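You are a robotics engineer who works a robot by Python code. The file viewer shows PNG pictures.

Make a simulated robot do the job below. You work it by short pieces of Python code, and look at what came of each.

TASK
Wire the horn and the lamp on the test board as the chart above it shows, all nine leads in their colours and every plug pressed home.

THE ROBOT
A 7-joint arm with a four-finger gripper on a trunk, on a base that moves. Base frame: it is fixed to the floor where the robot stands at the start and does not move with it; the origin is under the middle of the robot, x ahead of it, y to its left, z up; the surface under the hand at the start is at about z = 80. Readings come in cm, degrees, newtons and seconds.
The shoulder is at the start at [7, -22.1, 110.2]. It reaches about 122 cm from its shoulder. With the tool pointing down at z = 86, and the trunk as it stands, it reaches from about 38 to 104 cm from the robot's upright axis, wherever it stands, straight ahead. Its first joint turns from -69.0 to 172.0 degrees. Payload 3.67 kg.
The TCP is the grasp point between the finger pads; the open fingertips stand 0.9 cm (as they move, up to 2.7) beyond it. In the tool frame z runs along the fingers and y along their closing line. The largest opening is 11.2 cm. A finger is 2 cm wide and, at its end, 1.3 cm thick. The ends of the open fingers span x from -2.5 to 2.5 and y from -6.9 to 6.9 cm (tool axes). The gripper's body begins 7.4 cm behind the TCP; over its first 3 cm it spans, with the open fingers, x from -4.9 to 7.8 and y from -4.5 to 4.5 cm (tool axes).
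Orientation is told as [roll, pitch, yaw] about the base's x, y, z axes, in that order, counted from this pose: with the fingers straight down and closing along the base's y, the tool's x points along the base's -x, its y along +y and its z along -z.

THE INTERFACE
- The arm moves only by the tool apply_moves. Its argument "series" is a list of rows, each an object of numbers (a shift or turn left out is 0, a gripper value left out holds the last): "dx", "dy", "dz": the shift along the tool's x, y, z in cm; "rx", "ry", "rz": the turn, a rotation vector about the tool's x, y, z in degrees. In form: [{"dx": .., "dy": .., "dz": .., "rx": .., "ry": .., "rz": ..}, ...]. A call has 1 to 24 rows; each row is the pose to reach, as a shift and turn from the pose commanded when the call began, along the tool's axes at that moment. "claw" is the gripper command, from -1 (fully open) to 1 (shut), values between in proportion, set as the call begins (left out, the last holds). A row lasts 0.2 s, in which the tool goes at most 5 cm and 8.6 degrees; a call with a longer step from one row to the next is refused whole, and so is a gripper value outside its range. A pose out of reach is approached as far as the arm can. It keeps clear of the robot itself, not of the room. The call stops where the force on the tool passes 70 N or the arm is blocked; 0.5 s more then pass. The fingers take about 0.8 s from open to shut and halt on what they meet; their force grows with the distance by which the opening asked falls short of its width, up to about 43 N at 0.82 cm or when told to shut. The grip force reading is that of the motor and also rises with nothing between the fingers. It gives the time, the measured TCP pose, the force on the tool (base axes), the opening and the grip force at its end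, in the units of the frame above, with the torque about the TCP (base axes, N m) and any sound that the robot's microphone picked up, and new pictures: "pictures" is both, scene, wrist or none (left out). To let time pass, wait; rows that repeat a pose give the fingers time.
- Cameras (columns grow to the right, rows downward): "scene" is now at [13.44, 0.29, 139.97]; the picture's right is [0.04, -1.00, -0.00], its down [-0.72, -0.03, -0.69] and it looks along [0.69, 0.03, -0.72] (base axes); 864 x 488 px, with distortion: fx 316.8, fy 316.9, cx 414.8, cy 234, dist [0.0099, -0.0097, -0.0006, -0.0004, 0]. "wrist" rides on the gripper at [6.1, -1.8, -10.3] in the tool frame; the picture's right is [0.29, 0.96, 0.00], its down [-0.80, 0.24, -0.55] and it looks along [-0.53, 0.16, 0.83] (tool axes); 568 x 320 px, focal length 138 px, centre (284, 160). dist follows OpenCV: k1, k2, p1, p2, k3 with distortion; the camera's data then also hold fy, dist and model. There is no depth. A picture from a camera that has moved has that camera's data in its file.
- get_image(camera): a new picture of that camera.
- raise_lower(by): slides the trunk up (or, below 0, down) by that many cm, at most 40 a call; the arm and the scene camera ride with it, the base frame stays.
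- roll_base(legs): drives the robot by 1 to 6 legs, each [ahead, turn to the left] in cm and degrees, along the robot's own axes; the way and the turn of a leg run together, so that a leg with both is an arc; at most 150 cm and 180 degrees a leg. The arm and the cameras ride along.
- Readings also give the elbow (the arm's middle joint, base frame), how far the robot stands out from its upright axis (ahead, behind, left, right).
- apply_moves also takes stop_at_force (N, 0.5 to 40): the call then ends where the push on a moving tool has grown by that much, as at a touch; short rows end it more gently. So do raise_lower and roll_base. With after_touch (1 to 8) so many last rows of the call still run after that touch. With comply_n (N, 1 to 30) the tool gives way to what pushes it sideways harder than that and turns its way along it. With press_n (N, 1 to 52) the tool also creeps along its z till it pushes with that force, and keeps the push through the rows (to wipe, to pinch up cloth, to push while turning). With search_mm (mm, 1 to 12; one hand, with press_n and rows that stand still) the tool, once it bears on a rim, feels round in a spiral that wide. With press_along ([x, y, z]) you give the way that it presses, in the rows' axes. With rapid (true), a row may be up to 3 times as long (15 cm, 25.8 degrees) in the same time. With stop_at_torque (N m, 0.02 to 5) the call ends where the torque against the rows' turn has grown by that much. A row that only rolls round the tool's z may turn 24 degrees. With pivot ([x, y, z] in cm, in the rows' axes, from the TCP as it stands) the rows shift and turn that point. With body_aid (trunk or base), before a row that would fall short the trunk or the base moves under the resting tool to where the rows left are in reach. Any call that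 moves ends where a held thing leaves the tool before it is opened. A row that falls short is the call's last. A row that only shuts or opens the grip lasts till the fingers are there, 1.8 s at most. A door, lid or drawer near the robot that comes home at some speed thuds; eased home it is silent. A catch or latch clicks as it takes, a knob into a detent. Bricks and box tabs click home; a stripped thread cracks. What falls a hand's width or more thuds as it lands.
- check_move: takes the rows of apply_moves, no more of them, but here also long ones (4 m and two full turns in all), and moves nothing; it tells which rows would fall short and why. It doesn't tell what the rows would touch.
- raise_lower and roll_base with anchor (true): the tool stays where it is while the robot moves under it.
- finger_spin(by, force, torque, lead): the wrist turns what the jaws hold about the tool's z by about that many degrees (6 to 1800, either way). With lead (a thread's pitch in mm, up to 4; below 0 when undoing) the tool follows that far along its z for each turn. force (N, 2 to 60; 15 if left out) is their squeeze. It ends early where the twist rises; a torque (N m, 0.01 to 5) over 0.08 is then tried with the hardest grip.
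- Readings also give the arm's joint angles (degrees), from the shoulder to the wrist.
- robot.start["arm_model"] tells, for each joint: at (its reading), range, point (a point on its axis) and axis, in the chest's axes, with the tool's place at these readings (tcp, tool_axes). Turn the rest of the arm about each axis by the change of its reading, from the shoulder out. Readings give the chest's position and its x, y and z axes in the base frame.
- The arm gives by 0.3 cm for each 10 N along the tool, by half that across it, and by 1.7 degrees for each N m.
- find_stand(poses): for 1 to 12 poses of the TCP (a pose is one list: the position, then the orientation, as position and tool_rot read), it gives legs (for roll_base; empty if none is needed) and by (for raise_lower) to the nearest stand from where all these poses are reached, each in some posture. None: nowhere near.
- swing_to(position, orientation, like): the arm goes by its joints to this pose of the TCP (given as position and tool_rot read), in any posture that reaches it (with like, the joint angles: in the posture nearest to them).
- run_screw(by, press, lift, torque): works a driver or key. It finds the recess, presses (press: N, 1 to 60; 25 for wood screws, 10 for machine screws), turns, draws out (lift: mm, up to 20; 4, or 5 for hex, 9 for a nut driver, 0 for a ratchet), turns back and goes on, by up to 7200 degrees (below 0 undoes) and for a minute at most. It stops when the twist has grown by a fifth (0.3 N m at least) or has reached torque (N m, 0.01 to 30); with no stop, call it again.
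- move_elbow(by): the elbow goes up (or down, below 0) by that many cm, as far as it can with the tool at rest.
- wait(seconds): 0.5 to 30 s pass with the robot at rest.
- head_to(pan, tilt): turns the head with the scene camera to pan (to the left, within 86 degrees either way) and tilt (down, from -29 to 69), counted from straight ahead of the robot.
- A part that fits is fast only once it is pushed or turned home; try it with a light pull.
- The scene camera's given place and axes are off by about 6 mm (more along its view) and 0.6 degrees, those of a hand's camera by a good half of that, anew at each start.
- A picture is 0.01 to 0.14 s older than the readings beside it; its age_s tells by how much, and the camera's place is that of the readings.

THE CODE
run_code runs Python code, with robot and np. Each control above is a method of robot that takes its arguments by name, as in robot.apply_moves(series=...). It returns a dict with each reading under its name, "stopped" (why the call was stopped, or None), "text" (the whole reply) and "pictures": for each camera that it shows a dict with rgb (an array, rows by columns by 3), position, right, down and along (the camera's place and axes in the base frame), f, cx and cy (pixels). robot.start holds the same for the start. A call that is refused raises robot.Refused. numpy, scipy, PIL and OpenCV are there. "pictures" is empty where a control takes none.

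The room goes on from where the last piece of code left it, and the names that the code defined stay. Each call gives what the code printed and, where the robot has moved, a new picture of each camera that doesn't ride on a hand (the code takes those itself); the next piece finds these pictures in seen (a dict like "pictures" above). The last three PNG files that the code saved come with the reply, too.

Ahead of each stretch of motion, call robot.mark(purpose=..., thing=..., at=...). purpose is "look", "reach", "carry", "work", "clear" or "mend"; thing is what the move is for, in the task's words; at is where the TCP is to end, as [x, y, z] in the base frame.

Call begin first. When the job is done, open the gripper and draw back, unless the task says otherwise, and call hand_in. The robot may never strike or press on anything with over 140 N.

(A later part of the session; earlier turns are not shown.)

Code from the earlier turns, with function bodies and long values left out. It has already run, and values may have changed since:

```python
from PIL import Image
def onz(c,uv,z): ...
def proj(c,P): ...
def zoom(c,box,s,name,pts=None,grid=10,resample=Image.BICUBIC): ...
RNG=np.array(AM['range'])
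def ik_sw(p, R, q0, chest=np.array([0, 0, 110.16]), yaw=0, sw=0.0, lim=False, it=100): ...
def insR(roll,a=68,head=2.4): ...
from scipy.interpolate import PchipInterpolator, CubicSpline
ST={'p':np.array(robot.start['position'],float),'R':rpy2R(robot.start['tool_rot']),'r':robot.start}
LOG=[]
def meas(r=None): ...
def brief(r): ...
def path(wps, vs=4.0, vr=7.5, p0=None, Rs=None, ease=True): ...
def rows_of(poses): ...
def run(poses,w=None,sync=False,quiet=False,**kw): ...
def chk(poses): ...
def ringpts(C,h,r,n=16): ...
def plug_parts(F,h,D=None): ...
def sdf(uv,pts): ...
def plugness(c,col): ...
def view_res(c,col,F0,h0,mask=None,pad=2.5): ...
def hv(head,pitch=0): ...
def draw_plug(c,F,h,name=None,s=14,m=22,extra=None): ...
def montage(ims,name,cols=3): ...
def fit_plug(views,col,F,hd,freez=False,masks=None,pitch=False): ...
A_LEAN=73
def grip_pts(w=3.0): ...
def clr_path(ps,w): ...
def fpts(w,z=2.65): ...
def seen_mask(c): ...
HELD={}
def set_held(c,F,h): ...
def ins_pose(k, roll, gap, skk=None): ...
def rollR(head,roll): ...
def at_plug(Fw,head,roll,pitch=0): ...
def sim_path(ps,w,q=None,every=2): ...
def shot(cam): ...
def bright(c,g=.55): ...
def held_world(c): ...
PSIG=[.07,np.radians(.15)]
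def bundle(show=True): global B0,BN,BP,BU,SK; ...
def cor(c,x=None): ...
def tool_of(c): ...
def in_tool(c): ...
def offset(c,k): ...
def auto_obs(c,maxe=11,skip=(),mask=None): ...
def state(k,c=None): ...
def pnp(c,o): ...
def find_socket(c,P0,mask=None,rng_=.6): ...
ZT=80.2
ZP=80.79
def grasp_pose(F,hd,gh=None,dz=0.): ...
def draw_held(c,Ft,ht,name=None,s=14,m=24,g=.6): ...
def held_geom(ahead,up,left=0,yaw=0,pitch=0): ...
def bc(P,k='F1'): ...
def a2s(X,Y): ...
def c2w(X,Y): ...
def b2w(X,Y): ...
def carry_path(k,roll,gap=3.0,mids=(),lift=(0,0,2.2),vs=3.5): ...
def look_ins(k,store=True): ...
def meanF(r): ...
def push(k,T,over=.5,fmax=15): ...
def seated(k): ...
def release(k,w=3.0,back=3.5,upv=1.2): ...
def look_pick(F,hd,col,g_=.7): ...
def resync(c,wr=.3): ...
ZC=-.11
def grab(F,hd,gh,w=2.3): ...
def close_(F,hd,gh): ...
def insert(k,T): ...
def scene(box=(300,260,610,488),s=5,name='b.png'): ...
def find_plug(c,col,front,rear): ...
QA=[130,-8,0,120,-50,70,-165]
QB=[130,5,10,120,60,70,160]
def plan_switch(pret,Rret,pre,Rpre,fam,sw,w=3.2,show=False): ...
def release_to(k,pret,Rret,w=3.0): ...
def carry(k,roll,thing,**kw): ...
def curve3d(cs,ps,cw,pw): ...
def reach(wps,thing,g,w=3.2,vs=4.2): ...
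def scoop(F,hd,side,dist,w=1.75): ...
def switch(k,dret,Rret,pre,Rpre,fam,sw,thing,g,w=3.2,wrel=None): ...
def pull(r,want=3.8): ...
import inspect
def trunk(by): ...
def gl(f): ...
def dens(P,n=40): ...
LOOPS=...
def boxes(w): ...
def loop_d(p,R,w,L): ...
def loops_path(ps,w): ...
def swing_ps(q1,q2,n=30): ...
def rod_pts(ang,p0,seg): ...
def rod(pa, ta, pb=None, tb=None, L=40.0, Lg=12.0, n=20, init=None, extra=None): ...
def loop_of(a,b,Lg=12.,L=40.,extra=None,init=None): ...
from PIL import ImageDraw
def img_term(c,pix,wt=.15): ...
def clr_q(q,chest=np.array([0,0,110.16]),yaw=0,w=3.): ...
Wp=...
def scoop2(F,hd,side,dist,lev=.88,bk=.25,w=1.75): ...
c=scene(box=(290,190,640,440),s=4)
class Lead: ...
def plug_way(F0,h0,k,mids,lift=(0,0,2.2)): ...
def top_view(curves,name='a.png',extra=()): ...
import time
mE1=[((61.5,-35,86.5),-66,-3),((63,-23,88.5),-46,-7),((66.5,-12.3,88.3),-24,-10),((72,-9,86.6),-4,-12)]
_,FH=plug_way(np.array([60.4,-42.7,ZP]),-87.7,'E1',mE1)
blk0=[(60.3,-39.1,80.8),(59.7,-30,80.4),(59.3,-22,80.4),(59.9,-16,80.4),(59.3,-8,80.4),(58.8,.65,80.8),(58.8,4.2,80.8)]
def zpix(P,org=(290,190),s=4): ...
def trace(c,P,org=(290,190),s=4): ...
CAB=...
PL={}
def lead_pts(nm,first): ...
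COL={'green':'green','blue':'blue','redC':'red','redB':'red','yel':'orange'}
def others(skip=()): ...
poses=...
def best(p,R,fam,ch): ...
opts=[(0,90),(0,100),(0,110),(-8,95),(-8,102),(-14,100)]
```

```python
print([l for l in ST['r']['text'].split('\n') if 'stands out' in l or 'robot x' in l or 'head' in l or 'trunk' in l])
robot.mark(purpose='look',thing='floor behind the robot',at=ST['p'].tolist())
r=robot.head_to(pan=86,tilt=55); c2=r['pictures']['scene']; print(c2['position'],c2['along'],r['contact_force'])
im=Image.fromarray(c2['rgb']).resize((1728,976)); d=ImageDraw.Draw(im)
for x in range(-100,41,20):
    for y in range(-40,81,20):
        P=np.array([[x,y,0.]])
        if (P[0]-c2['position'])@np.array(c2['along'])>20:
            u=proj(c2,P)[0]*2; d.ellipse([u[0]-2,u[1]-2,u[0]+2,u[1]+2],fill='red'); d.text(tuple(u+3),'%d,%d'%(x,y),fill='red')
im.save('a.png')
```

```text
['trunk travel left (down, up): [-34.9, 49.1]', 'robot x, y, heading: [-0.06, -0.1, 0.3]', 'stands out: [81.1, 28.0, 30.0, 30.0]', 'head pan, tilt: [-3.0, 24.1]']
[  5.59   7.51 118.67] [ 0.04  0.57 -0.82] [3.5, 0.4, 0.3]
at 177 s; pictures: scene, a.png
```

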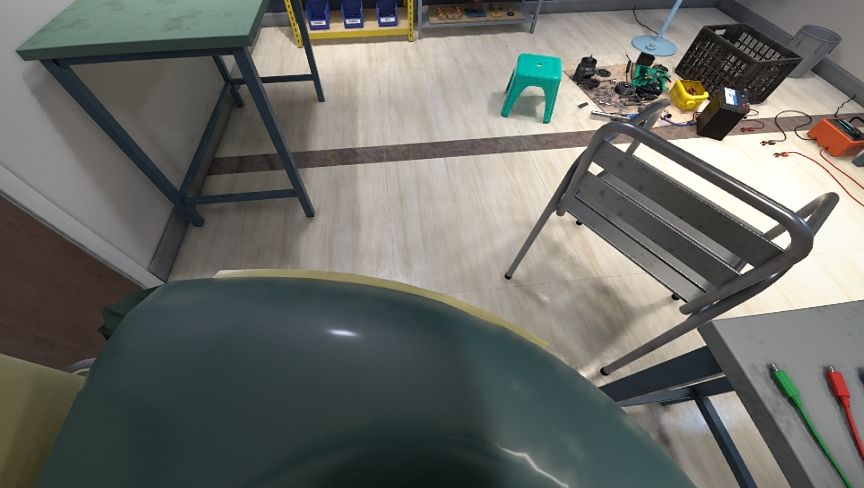

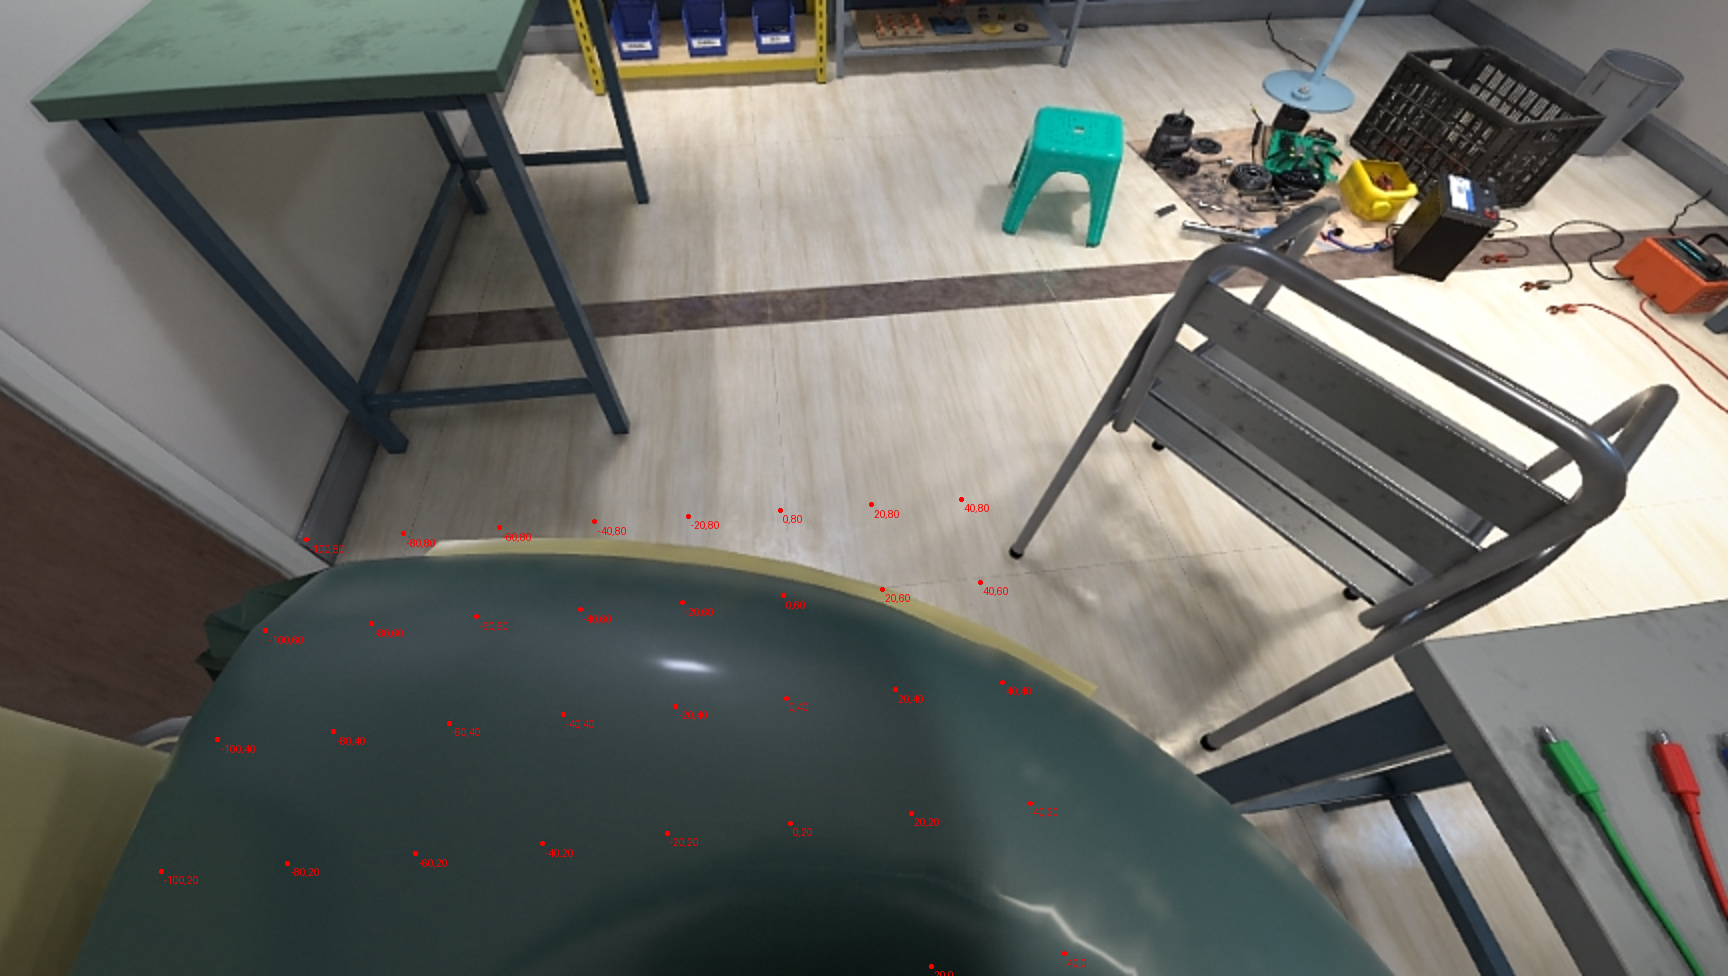

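```python
cw=Wp
im=Image.fromarray(bright(cw,.7)['rgb']).resize((1704,960),Image.BICUBIC); d=ImageDraw.Draw(im)
for x in range(-100,41,20):
    for y in range(-40,101,20):
        P=np.array([[x,y,0.]])
        if (P[0]-cw['position'])@np.array(cw['along'])>10:
            u=proj(cw,P)[0]*3; d.ellipse([u[0]-2,u[1]-2,u[0]+2,u[1]+2],fill='red'); d.text(tuple(u+3),'%d,%d'%(x,y),fill='red')
im.save('a.png')
```

```text
at 177 s; pictures: a.png
```

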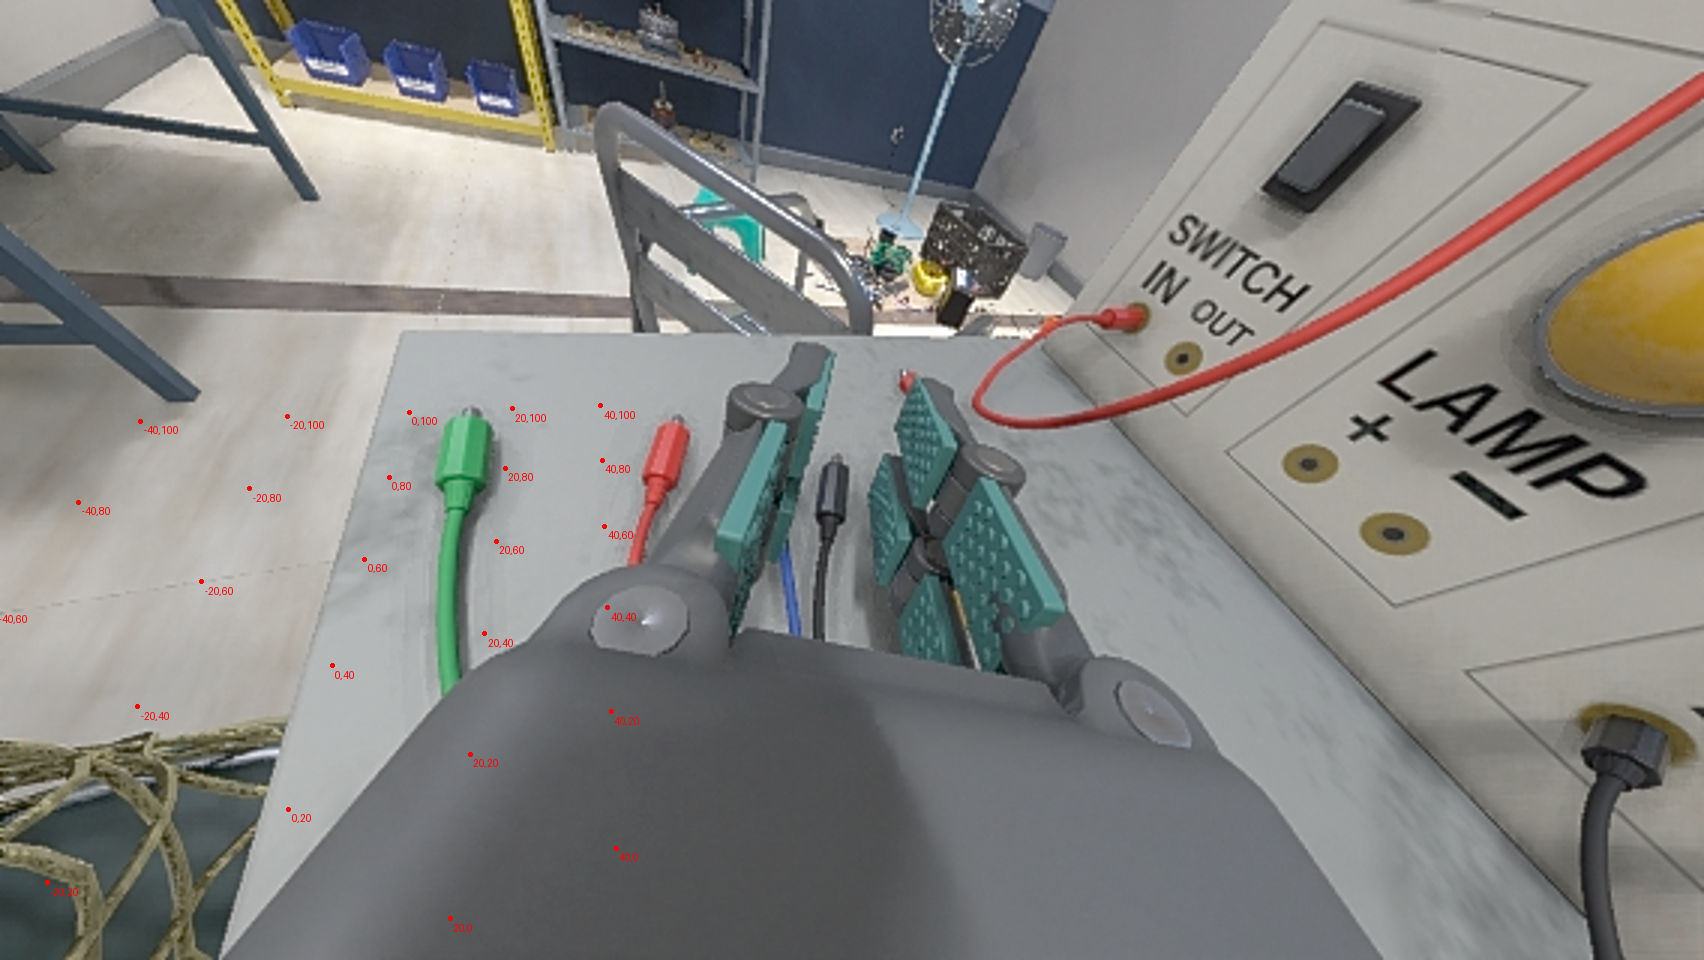

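```python
r=robot.head_to(pan=-3,tilt=28)
def side_prof(cv):
    P=cv[-1][::-1]; h_=P[0]-P[1]; h_[2]=0; h_/=np.linalg.norm(h_); l_=np.cross([0,0,1.],h_)
    return [(round(-(p-P[0])@h_,1),round((p-P[0])@l_,1),round(p[2]-ZT,1)) for p in P[2:12]]
def trial(nm,first,k,mids,params=((25,.65),(15,.65),(35,.8)),lift=(0,0,2.2),skip=None,name='a.png'):
    ps,FH=plug_way(*PL[nm+first],k,mids,lift); ims=[]
    for mp,mu in params:
        Ld=Lead(lead_pts(nm,first),mp=mp,mu=mu,L=40.2); cv=Ld.follow(FH); print(mp,mu,Ld.free(),[tuple(float(v) for v in t) for t in side_prof(cv)][1:8])
        ims.append(top_view(cv,None,others((nm,)+tuple(skip or ()))).crop((0,20,880,600)).resize((704,464)))
    montage(ims,name,2); return ps,cv
mY=[((54,3,84.5),70,5),((49,-6,90),40,12),((52,-16,97),12,18),((63,-20,101),2,20)]
ps,cv=trial('yel','L','R86',mY)
```

```text
25 0.65 (array([ 66.5, -40.2,  80.8]), -71, 2) [(5.8, 0.0, 0.3), (8.0, 0.2, 0.2), (10.2, 0.5, 0.2), (12.3, 1.1, 0.4), (14.4, 2.0, 0.9), (16.1, 3.0, 1.8), (17.6, 4.1, 3.0)]
15 0.65 (array([ 66.8, -39.9,  80.9]), -68, 4) [(5.8, 0.0, 0.3), (8.0, 0.2, 0.2), (10.2, 0.6, 0.2), (12.3, 1.3, 0.4), (14.3, 2.2, 0.9), (16.0, 3.3, 1.8), (17.3, 4.6, 3.1)]
35 0.8 (array([ 66.6, -40.4,  80.8]), -68, 2) [(5.8, 0.0, 0.3), (8.0, 0.3, 0.2), (10.2, 0.7, 0.2), (12.3, 1.4, 0.4), (14.2, 2.4, 0.9), (15.9, 3.6, 1.8), (17.2, 4.8, 3.1)]
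at 179 s; pictures: scene, a.png
```

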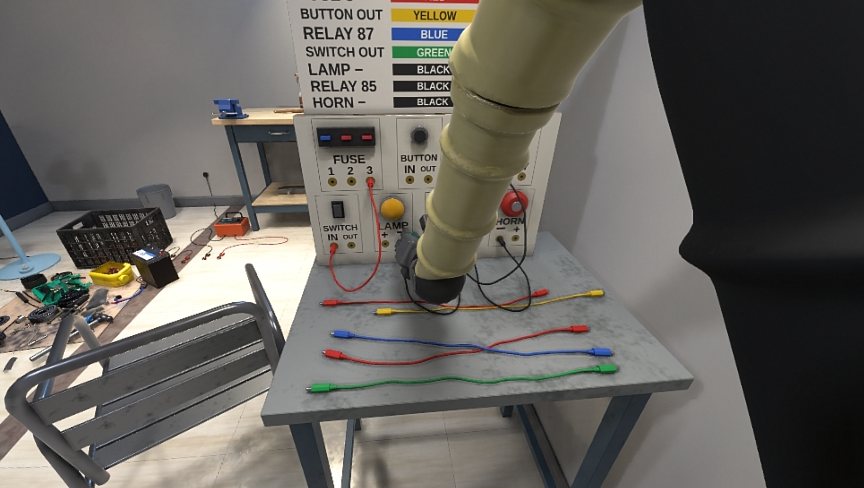

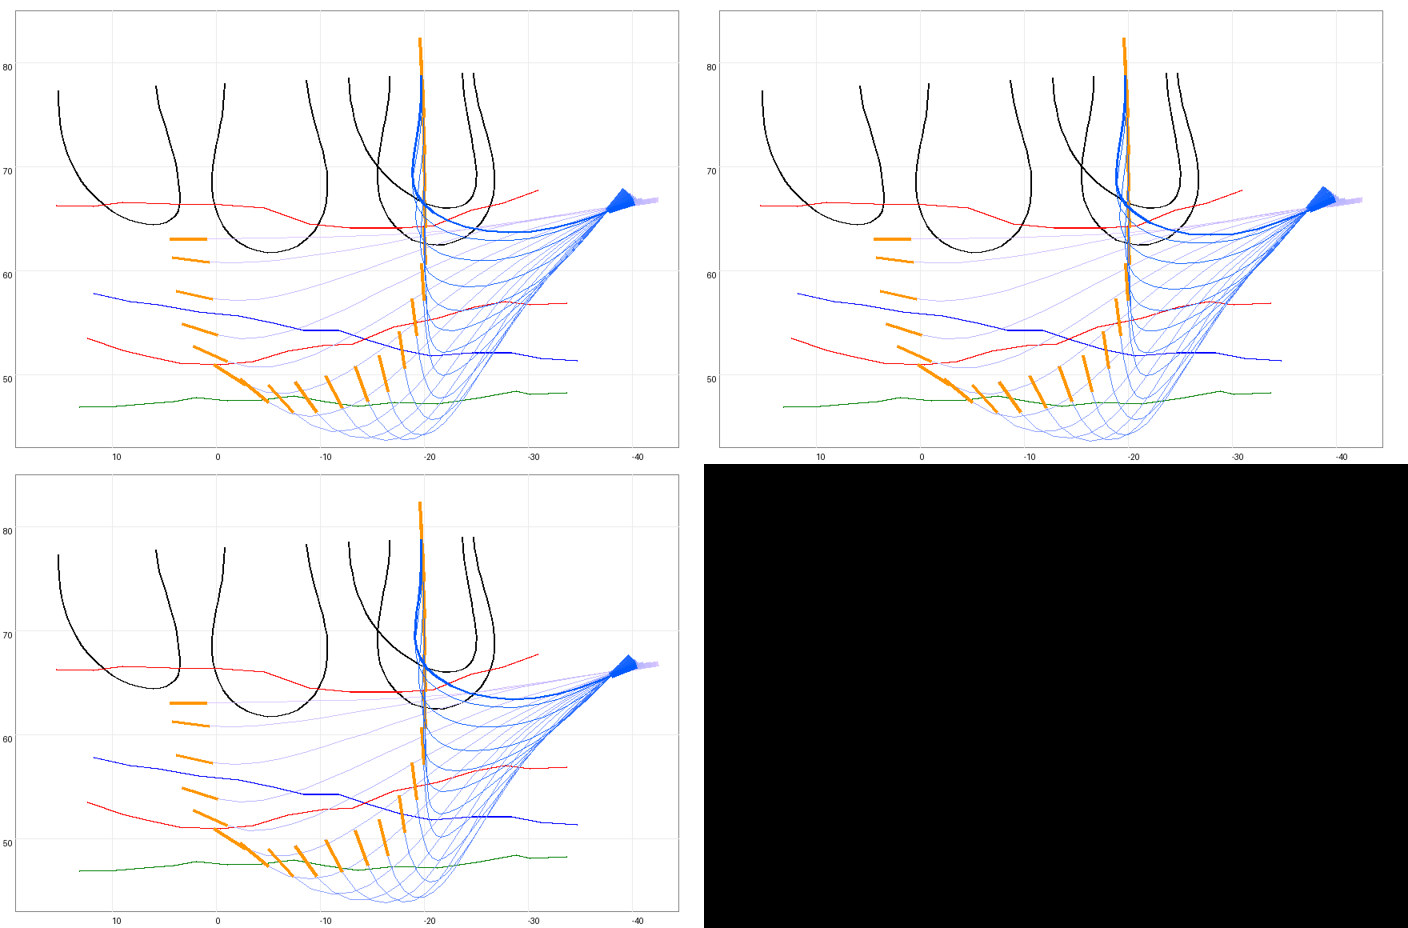

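```python
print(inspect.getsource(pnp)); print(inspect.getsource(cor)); print(PSIG); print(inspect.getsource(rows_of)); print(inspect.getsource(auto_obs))
r=release('L-',3.0,back=4.5,upv=1.6); brief(r)
robot.mark(purpose='clear',thing='plug in LAMP -',at=(ST['p']+[-15,0,0]).tolist())
r=robot.roll_base(legs=[[-15,0]]); ST['r']=r; LOG.append(r); ST['p'],ST['R']=meas(r); brief(r)
print([l for l in r['text'].split('\n') if 'robot x' in l or 'chest' in l])
c=shot('scene'); pnp(c,auto_obs(c,maxe=10)); zoom(c,(300,120,620,400),4,'b.png')
```

```text
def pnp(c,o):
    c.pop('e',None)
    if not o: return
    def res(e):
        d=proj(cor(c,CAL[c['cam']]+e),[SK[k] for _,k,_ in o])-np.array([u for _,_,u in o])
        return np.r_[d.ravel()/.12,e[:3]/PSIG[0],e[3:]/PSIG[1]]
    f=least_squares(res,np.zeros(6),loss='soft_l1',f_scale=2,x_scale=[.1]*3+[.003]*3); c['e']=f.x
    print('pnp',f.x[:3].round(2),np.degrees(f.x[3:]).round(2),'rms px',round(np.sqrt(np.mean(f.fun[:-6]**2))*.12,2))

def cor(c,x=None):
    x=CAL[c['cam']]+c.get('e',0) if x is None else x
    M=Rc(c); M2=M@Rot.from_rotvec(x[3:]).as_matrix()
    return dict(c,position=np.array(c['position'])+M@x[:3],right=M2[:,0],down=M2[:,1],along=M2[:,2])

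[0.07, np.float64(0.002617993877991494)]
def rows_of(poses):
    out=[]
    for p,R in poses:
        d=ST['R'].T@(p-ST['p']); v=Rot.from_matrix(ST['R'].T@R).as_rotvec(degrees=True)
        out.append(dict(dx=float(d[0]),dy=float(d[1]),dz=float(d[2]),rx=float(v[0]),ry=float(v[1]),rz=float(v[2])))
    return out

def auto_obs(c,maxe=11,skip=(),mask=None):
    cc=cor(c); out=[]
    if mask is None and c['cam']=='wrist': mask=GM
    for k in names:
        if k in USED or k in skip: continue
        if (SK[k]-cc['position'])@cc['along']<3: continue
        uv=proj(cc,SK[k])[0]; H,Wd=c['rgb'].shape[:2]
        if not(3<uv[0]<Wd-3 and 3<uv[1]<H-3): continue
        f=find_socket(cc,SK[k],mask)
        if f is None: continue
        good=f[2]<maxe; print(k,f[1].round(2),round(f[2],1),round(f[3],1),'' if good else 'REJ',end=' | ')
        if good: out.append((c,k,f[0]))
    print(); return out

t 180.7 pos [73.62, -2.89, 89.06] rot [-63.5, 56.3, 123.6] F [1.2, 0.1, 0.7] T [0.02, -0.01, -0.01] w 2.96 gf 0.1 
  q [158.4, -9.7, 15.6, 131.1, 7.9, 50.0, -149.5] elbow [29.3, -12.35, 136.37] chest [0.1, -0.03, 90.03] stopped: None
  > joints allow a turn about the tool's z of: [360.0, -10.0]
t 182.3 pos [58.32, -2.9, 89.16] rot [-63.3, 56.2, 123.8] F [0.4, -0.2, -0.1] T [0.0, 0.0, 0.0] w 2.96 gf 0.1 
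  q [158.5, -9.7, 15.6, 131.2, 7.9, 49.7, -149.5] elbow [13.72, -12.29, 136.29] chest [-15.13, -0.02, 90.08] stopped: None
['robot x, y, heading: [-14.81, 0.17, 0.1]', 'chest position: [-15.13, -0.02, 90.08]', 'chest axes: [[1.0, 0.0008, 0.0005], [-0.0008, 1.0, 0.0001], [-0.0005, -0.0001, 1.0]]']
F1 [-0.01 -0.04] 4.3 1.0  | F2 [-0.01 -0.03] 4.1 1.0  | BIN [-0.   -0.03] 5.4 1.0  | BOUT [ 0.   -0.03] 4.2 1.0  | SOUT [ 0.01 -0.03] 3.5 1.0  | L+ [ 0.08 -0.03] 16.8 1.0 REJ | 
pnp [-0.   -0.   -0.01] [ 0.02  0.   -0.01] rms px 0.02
at 182 s; pictures: scene, b.png
```

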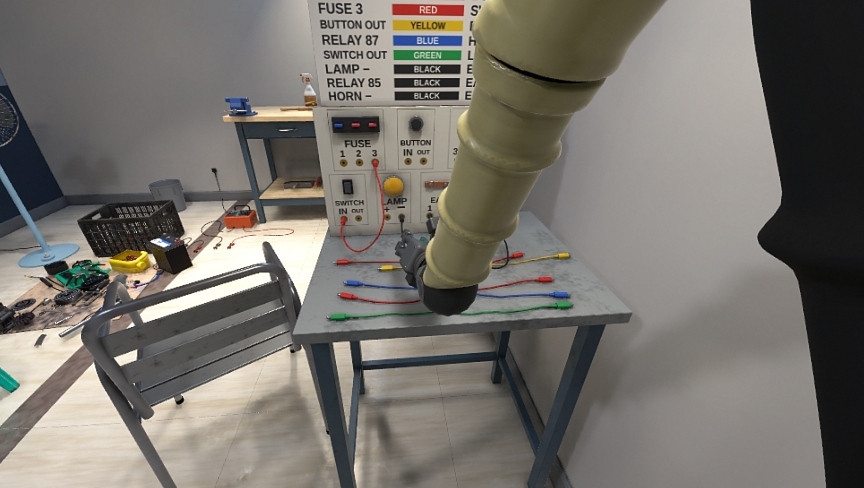

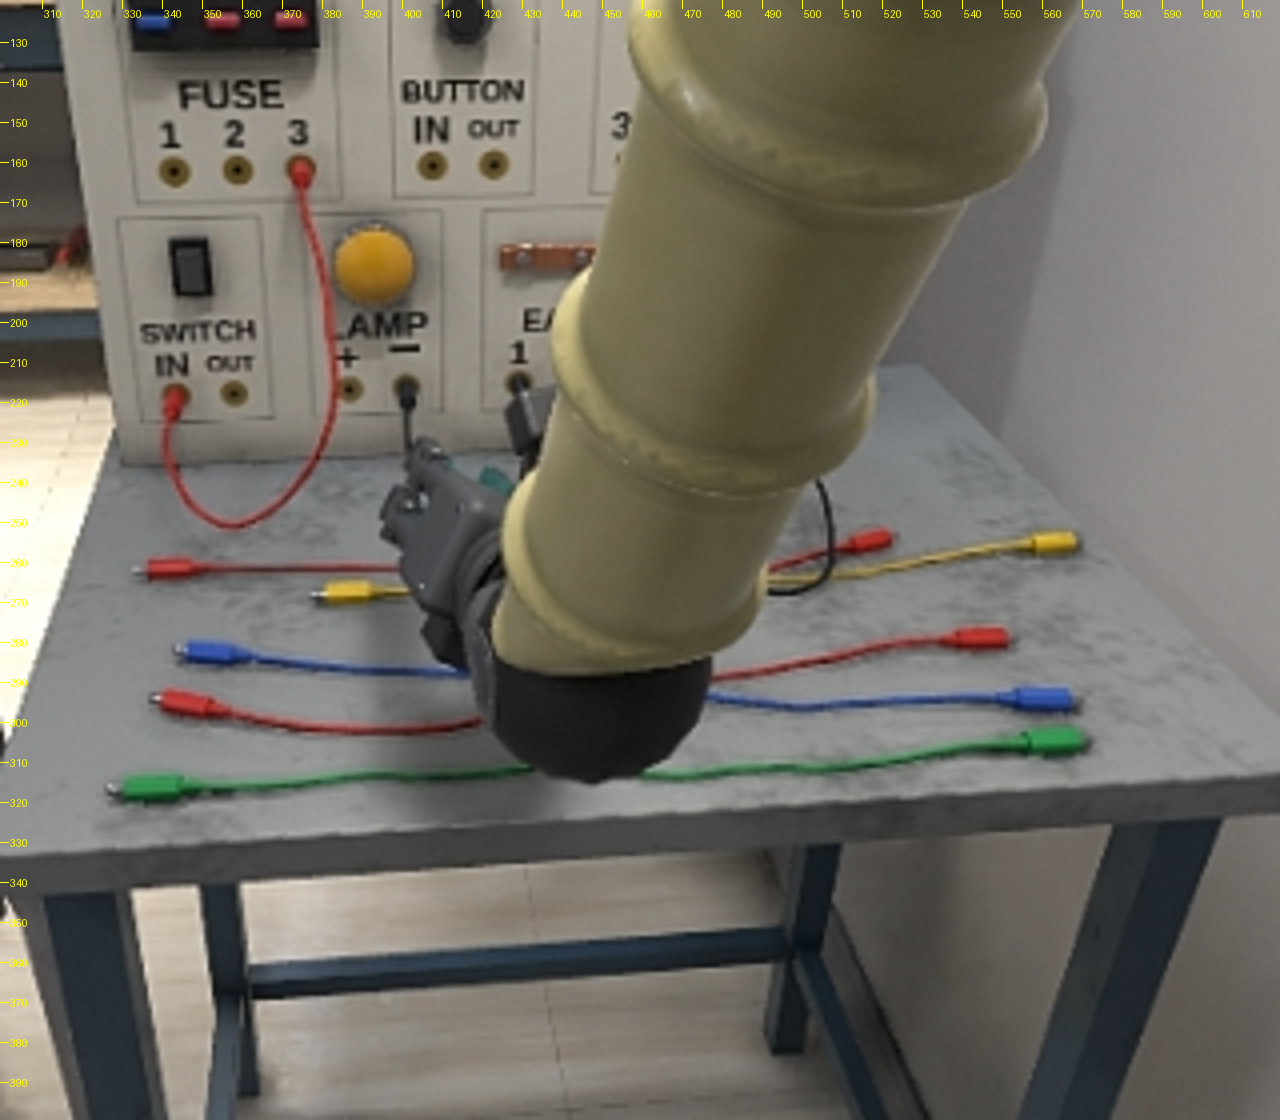

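```python
opts=[(-15.1,90),(-15.1,95),(-15.1,100)]
for n,f,(p,R) in poses:
    print('%-10s %s'%(n,f),'  '.join('%4.0f j%d '%b if b else '   --   ' for dx,cz in opts for b in [best(p,R,f,np.array([dx,0,cz*1.]))]))
```

```text
greenL     A   20 j7     14 j7     10 j7 
greenR     B   17 j7     13 j7      9 j2 
blueL      A   22 j7     18 j7     13 j7 
blueR      B   20 j2     16 j7     13 j7 
redCL      A   14 j7     12 j2      8 j7 
redCR      B   22 j6     19 j2     17 j7 
yelL       A   33 j2     31 j7     27 j7 
yelR       B   28 j6     28 j7     25 j7 
redBL      A   26 j2     26 j2     25 j2 
redBR      B   26 j2     25 j2     23 j7 
SOUT -5    B   15 j2     14 j2     13 j2 
L+ 40      A   17 j2     16 j2     15 j7 
H+ 15      A   24 j2     25 j2     24 j7 
H+ -15     B   26 j1     25 j7     24 j7 
R87 -27    B   16 j1     19 j1     23 j1 
R87 20     A   16 j1     19 j1     23 j1 
R86 20     A   15 j1     18 j1     20 j2 
R86 -25    B   17 j1     20 j1     23 j1 
BOUT -15   B   19 j1     22 j1     25 j1 
BOUT 25    A   15 j1     15 j2     14 j2 
R30 -20    B   17 j1     20 j1     24 j1 
R30 20     A   15 j1     18 j1     18 j2 
BIN -15    B   20 j1     23 j1     24 j2 
F1 35      A    7 j2      6 j2      5 j2 
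F2 35      A    9 j2      8 j2      9 j7 
F1 0       B   17 j2     16 j2     15 j2 
mid        A   -3 j1      2 j1      7 j1 
mid        B    2 j1      6 j1     11 j4 
mid        A    7 j1     12 j4     11 j4 
mid        B   13 j1     17 j4     16 j4
at 182 s; pictures: none, as the robot has not moved
```

```python
FY,hY=PL['yelL']; hY=91.5; g,Rg=grasp_pose(FY,hY,hY,dz=ZC)
wps=[(np.array([59.5,-2.5,88.3]),insR(14,A_LEAN,48)),(g+[-.8,-1.3,3.2],insR(2,A_LEAN,84)),(g+[0,0,1.7],Rg)]
ps=path(wps,vs=4.2); sim_path(ps,2.6,every=3); print(loops_path(ps+[(g,Rg)],2.6)); print(loops_path([(g,Rg)],2.3))
```

```text
0 [58.3 -2.9 89.1] [ 158.   -8.   15.  131.    2.   50. -150.] True grip [ 4.9 17.4 41.7] arm [ 9.4 36.9 23.4] elb [ 14. -14. 136.]
3 [58.7 -2.8 88.8] [ 154.    3.   12.  129.  -28.   49. -153.] True grip [ 4.8 16.9 38.8] arm [ 9.1 35.1 21.3] elb [ 18. -24. 135.]
6 [59.5 -2.5 88.3] [ 150.   13.   12.  122.  -63.   42. -148.] True grip [ 4.4 15.8 37.1] arm [ 9.4 28.5 12.3] elb [ 20. -33. 132.]
9 [61.  -1.7 87.5] [ 144.   16.   13.  111.  -94.   49. -137.] True grip [ 3.9 14.8 36.8] arm [ 8.4 20.5  9.8] elb [ 24. -36. 129.]
12 [62.9  0.2 85.6] [ 137.   12.   13.   99. -112.   62. -134.] True grip [ 2.2 13.5 39.4] arm [ 6.8 12.7 13. ] elb [ 29. -33. 125.]
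13 [63.2  0.7 85. ] [ 136.   12.   14.   97. -114.   64. -134.] True grip [ 1.6 13.1 39.8] arm [ 6.3 11.9 13.6] elb [ 30. -32. 124.]
{'SIN-F3': (np.float64(1.6), 13), 'E2-R85': (np.float64(0.0), 12), 'H--E3': (np.float64(1.5), 14), 'L--E1': (np.float64(0.0), 14)}
{'SIN-F3': (np.float64(2.7), 0), 'E2-R85': (np.float64(0.0), 0), 'H--E3': (np.float64(1.5), 0), 'L--E1': (np.float64(0.0), 0)}
at 182 s; pictures: none, as the robot has not moved
```

```python
r=reach(wps,'yellow lead, left plug',g,w=2.6)
Wp,F,h=look_pick(FY,hY,'yel')
c=scene(box=(300,120,620,340),s=4)
```

```text
14 rows; clear [ 1.6 11.9  9.5] elbow y -36 -14 j7 -153 -134 end [ 136.   12.   14.   97. -114.   64. -134.]
15 rows: every row is in reach
t 185.5 pos [63.18, 0.57, 84.99] rot [-0.5, 73.2, -89.2] F [0.0, -0.4, -0.2] T [-0.02, -0.02, 0.01] w 2.56 gf 0.1 
  q [135.8, 10.6, 12.2, 97.0, -112.4, 65.4, -134.7] elbow [30.12, -30.74, 124.4] chest [-15.1, -0.03, 90.07] stopped: None
  > joints allow a turn about the tool's z of: [310.0, -70.0]
  err [ 0.03 -0.12  0.  ] [ 0.2   0.15 -0.22]
SOUT [-0.09  0.1 ] 6.6 1.0  | L+ [-0.08  0.12] 6.4 1.0  | 
pnp [-0.04  0.    0.07] [ 0.07 -0.09  0.07] rms px 0.04
plug [63.08  4.46 80.79] 91.3 moved [0.02 0.06 0.  ]
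tool-cmd [ 0.04  0.04 -0.04] read-cmd [ 0.03 -0.12  0.  ]
at 185 s; pictures: scene, a.png, b.png
```

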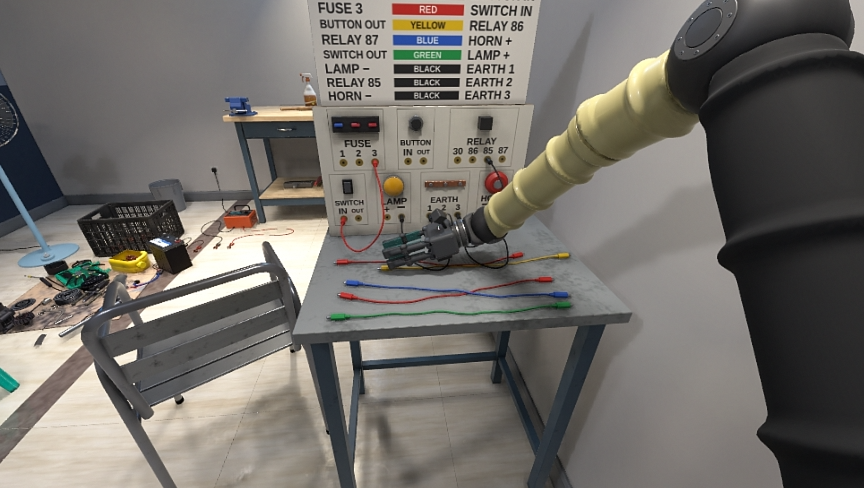

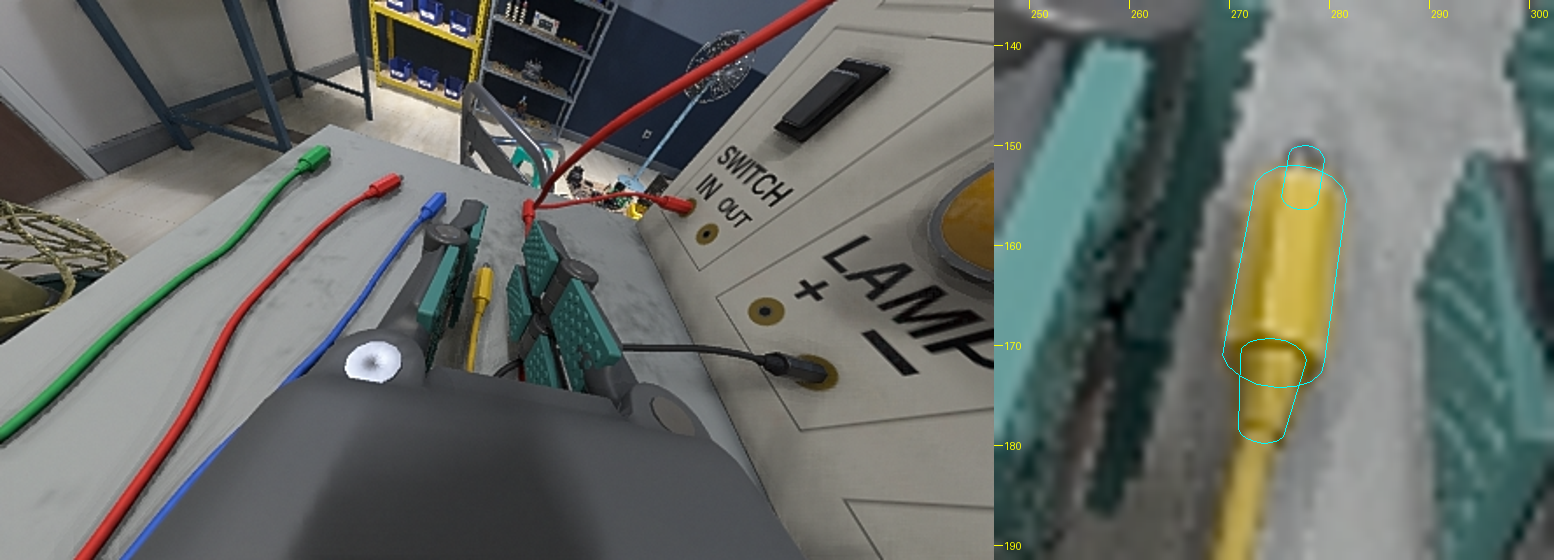

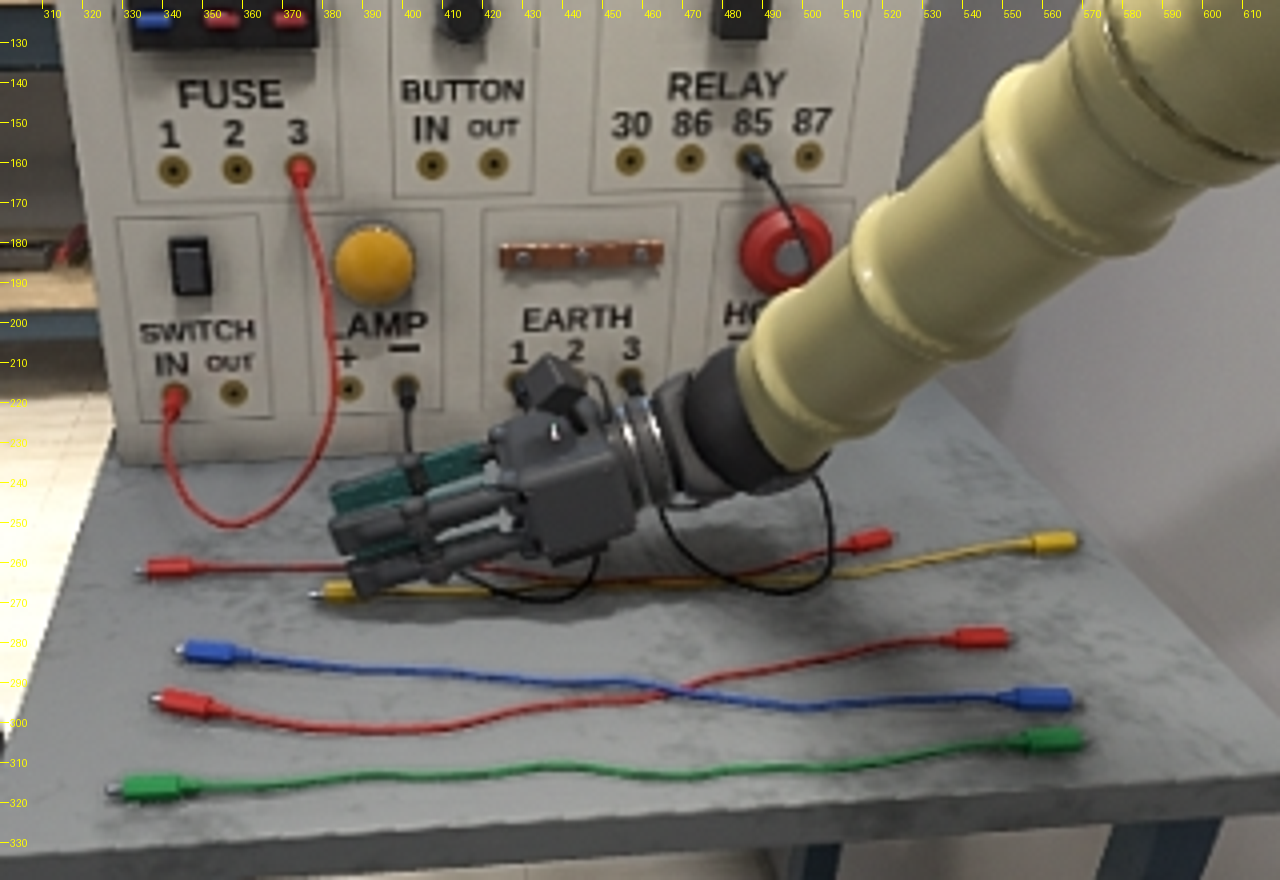

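```python
resync(Wp); Wg=grab(F,h,h,w=2.1)
```

```text
t 186.9 pos [63.26, 0.74, 83.26] rot [-0.5, 73.2, -89.2] F [0.8, -0.1, 0.2] T [-0.03, -0.01, -0.03] w 2.09 gf 0.1 
  q [134.4, 10.6, 12.3, 96.9, -112.2, 65.0, -136.1] elbow [31.01, -30.71, 123.2] chest [-15.08, -0.04, 90.07] stopped: None
  > joints allow a turn about the tool's z of: [310.0, -70.0]
  err [ 0.1  -0.02 -0.03] [0.2  0.15 0.03]
t 187.5 pos [63.29, 0.72, 83.23] rot [-0.6, 73.3, -89.3] F [0.1, 0.4, 0.9] T [0.03, 0.0, -0.03] w 1.3 gf 42.4 
  q [134.4, 10.6, 12.2, 96.9, -112.2, 65.1, -136.1] elbow [31.18, -31.07, 123.52] chest [-15.0, 0.12, 90.02] stopped: None
  > mean force: [0.11, -0.1, -0.29]
  > joints allow a turn about the tool's z of: [310.0, -70.0]
  err [ 0.13 -0.04 -0.06] [0.3  0.18 0.02]
SOUT [ 0.01 -0.05] 7.9 1.0  | L+ [-0.05 -0.04] 6.1 1.0  | 
pnp [ 0.06 -0.05  0.07] [0.05 0.06 0.04] rms px 0.08
corner [63.17  2.64 80.04] tool-cmd [ 0.06 -0.06 -0.08] ahead 1.83 up 0.75
at 188 s; pictures: scene, a.png
```

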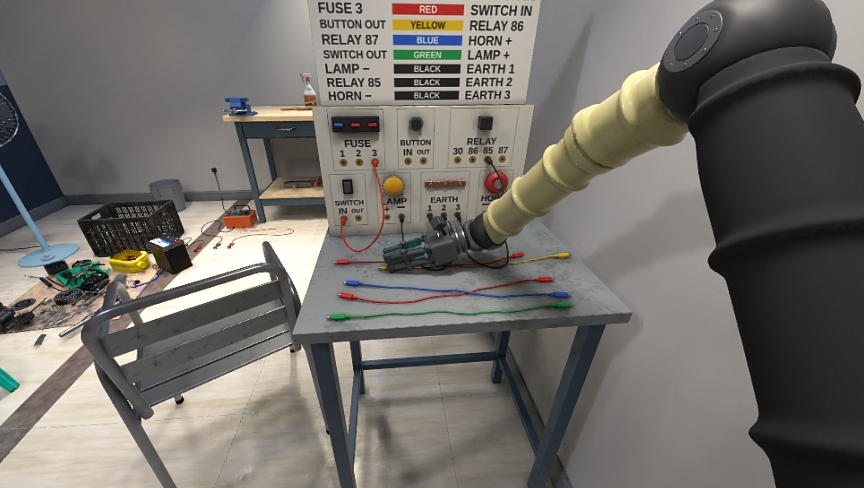

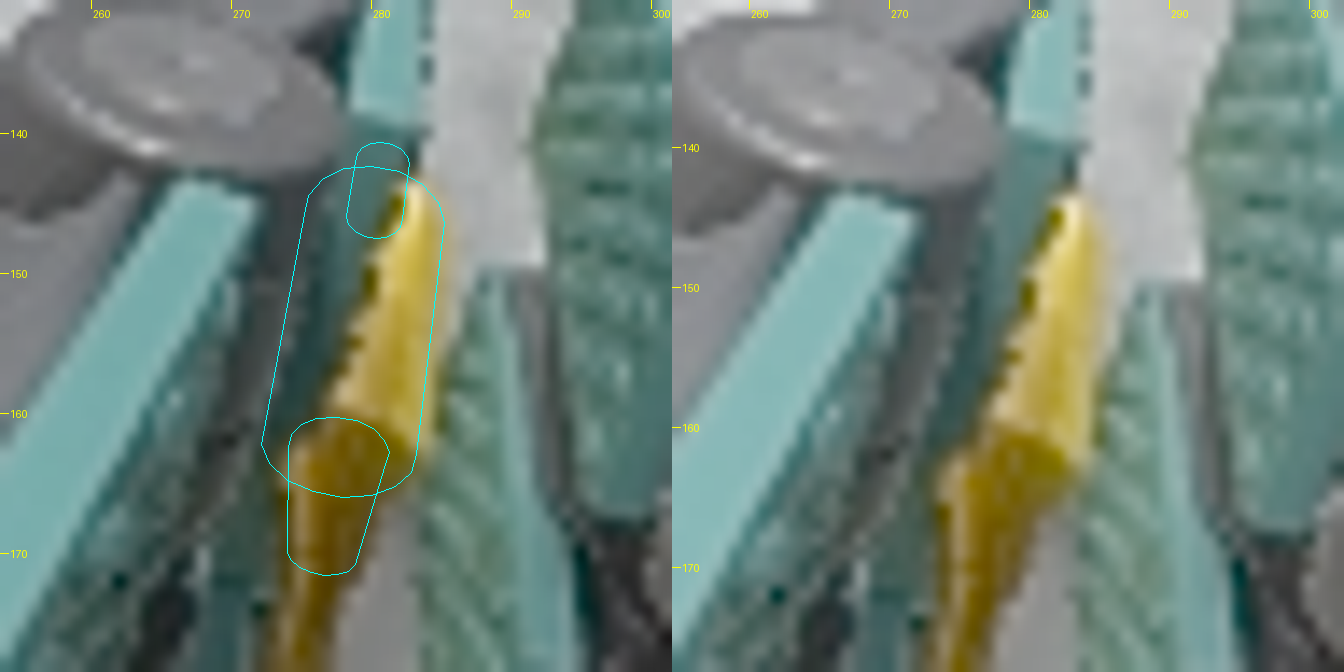

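```python
HELD['F'],HELD['h']=held_geom(1.85,.72,.0)
mY=[((58,4.2,82.6),85,0),((52.5,2.3,85.5),70,4),((52.5,-5,92),48,10),((58.5,-14.5,98.3),24,16),((67.5,-19.6,101),6,20)]
ps_,cv=trial('yel','L','R86',mY,params=((25,.65),(15,.65)),lift=(-.6,0,.9))
ps,Rin=carry_path('R86',20,mids=mY,lift=(-.6,0,.9)); q=sim_path(ps,1.3,every=3); print(loops_path(ps,1.3))
for cvx in cv[:14]:
    i=np.argmin(np.abs(cvx[:,1]+21.5)); j=np.argmin(np.abs(cvx[:,1]+30)); print(cvx[0].round(1),cvx[i].round(1),cvx[j].round(1))
```

```text
25 0.65 (array([ 67. , -40.5,  80.8]), -71, 2) [(5.8, 0.0, 0.3), (8.0, 0.2, 0.2), (10.2, 0.5, 0.2), (12.4, 1.1, 0.4), (14.4, 1.9, 0.9), (16.2, 2.9, 1.8), (17.6, 4.0, 3.0)]
15 0.65 (array([ 67.3, -40.3,  80.9]), -67, 4) [(5.8, 0.0, 0.3), (8.0, 0.2, 0.2), (10.2, 0.6, 0.2), (12.3, 1.2, 0.4), (14.3, 2.2, 0.9), (16.0, 3.3, 1.8), (17.4, 4.5, 3.1)]
0 [61.8  0.7 84.5] [ 137.   11.   12.  100. -111.   63. -137.] True grip [ 1.1 14.6 40. ] arm [ 5.7 13.8 14.2] elb [ 30. -31. 125.]
3 [52.  -0.8 87.3] [ 150.   17.   12.  123.  -92.   48. -148.] True grip [ 3.8 24.2 37.7] arm [ 8.5 28.6  8.7] elb [ 20. -37. 131.]
6 [50.3 -7.  93.5] [ 163.   21.    8.  133.  -70.   39. -150.] True grip [ 9.9 25.3 32.4] arm [14.6 36.8  5.7] elb [ 10. -40. 136.]
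9 [ 53.4 -14.6  99.3] [ 170.   19.    4.  133.  -51.   32. -150.] False grip [13.8 24.4 27.1] arm [19.  38.1  6.5] elb [  4. -39. 138.]
10 [ 55.5 -16.8 100.8] [ 170.   18.    3.  131.  -42.   30. -151.] False grip [14.3 21.5 25.7] arm [19.9 36.9  7.8] elb [  4. -38. 138.]
11 [ 58.2 -18.8 102. ] [ 170.   15.    2.  129.  -35.   29. -152.] False grip [16.  18.8 24.6] arm [21.4 35.2 10.1] elb [  4. -35. 139.]
12 [ 61.2 -20.3 102.9] [ 170.   11.    1.  125.  -29.   28. -150.] False grip [18.7 15.3 24.1] arm [23.5 33.1 13.4] elb [  4. -32. 140.]
15 [ 71.6 -20.8 103.5] [ 162.    4.    1.  112.  -20.   25. -148.] True grip [19.7  5.9 25. ] arm [24.4 23.3 19.7] elb [ 12. -26. 138.]
17 [ 75.6 -20.7 103.5] [ 158.    4.    1.  107.  -19.   23. -147.] True grip [19.7  3.5 25.3] arm [24.4 19.3 20.3] elb [ 15. -25. 137.]
{'SIN-F3': (np.float64(2.1), 0), 'E2-R85': (np.float64(0.3), 0), 'H--E3': (np.float64(2.7), 0), 'L--E1': (np.float64(0.9), 0)}
[61.8  4.4 82. ] [ 63.7 -21.3  80.4] [ 64.7 -30.2  80.4]
[58.5  4.2 82.5] [ 63.2 -20.8  80.4] [ 64.9 -29.6  80.4]
[55.6  3.8 83.4] [ 62.5 -22.5  80.4] [ 64.9 -31.1  80.4]
[53.   2.8 84.8] [ 60.6 -22.4  80.4] [ 64.  -30.6  80.4]
[52.4  1.4 86.6] [ 58.6 -20.7  80.5] [ 63.8 -30.6  80.4]
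[52.3 -1.  88.7] [ 57.9 -21.2  80.5] [ 63.8 -30.5  80.4]
[52.4 -3.7 91. ] [ 57.  -21.8  80.6] [ 63.7 -30.6  80.4]
[52.9 -6.4 93.1] [ 54.  -21.3  81.4] [ 63.2 -30.8  80.4]
[54.3 -9.3 95.1] [ 53.4 -21.9  81.8] [ 63.  -30.8  80.4]
[ 56.2 -12.   96.8] [ 51.7 -21.3  83.6] [ 62.9 -30.9  80.4]
[ 58.5 -14.5  98.3] [ 51.9 -21.5  84.5] [ 61.5 -29.1  80.4]
[ 61.3 -16.8  99.6] [ 52.6 -21.6  85.5] [ 61.4 -29.2  80.4]
[ 64.4 -18.7 100.5] [ 53.7 -21.4  86.6] [ 61.4 -29.3  80.4]
[ 67.9 -19.6 101. ] [ 56.  -21.6  85.4] [ 61.4 -29.3  80.4]
at 188 s; pictures: a.png
```

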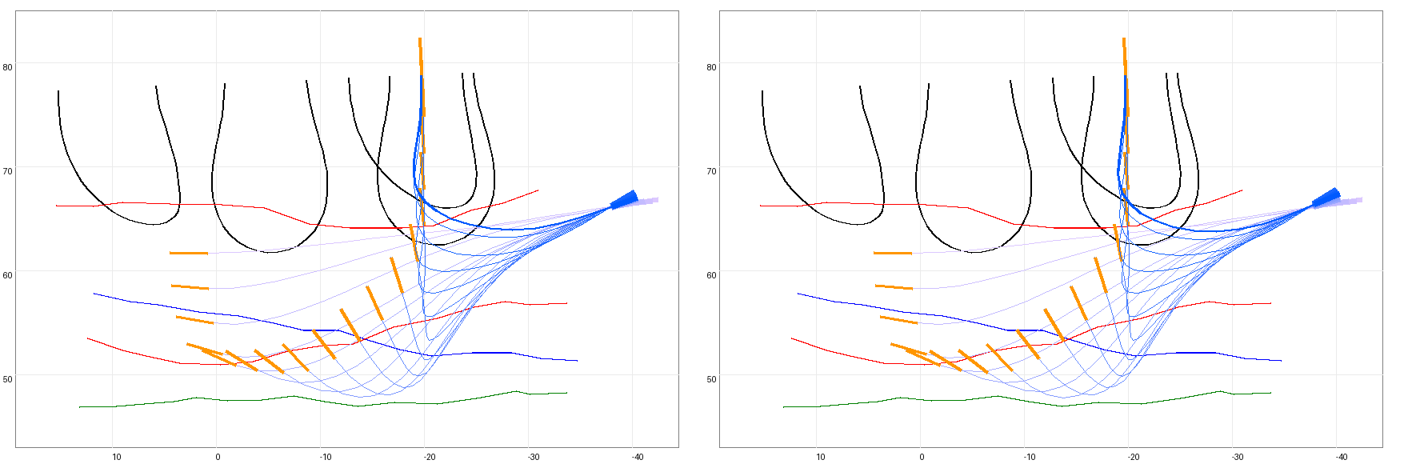

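```python
m1=[((58,4.2,82.6),85,0),((52.8,2.3,85.3),70,4),((52.5,-6.5,89),46,10)]
wps=[(ST['p']+[-.6,0,.9],ST['R'])]+[at_plug(*m) for m in m1]; ps=path(wps,vs=3.2); q=sim_path(ps,1.3,every=3); ck=chk(ps)
if 'every row' in ck['text']:
    robot.mark(purpose='carry',thing='yellow lead, left plug to RELAY 86',at=ins_pose('R86',20,3)[0].tolist())
    r=run(ps)
    if not r['stopped']: r=trunk(10)
c=scene(box=(300,140,620,380),s=4)
```

```text
0 [62.   0.7 84.4] [ 137.   11.   12.  100. -111.   64. -137.] True grip [ 1.  14.4 40. ] arm [ 5.7 13.5 14.3] elb [ 30. -31. 125.]
3 [53.  -0.5 86.8] [ 148.   17.   13.  121.  -95.   49. -146.] True grip [ 3.4 23.3 38.1] arm [ 8.  26.9  9.4] elb [ 22. -36. 131.]
6 [50.4 -6.1 90.3] [ 159.   21.    9.  133.  -70.   41. -155.] True grip [ 6.7 25.3 33.1] arm [11.4 35.9  5.7] elb [ 13. -40. 134.]
8 [50.2 -9.5 91.4] [ 163.   21.    6.  135.  -63.   40. -156.] True grip [ 7.8 26.3 30.4] arm [12.6 38.1  5.3] elb [ 10. -40. 135.]
9 rows: every row is in reach
t 189.8 pos [50.37, -9.58, 91.28] rot [-31.1, 70.4, -163.7] F [0.8, -0.3, 0.7] T [-0.02, -0.03, 0.02] w 1.3 gf 42.7 
  q [162.2, 20.4, 5.7, 134.9, -62.9, 40.5, -155.9] elbow [10.43, -39.97, 135.54] chest [-15.0, 0.12, 90.06] stopped: None
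  > joints allow a turn about the tool's z of: [360.0, -30.0]
  err [ 0.17 -0.08 -0.16] [ 0.02 -0.05 -0.1 ]
t 191.8 pos [50.34, -9.71, 101.26] rot [-31.2, 70.5, -163.7] F [-0.7, -0.3, -0.2] T [0.02, 0.02, 0.02] w 1.3 gf 43.2 
  q [162.3, 20.4, 5.7, 134.8, -63.2, 40.5, -155.6] elbow [10.18, -39.86, 145.24] chest [-15.0, 0.04, 99.96] stopped: None
ST [ 50.2   -9.5  101.42] meas [ 50.34  -9.71 101.26]
at 192 s; pictures: scene, b.png
```

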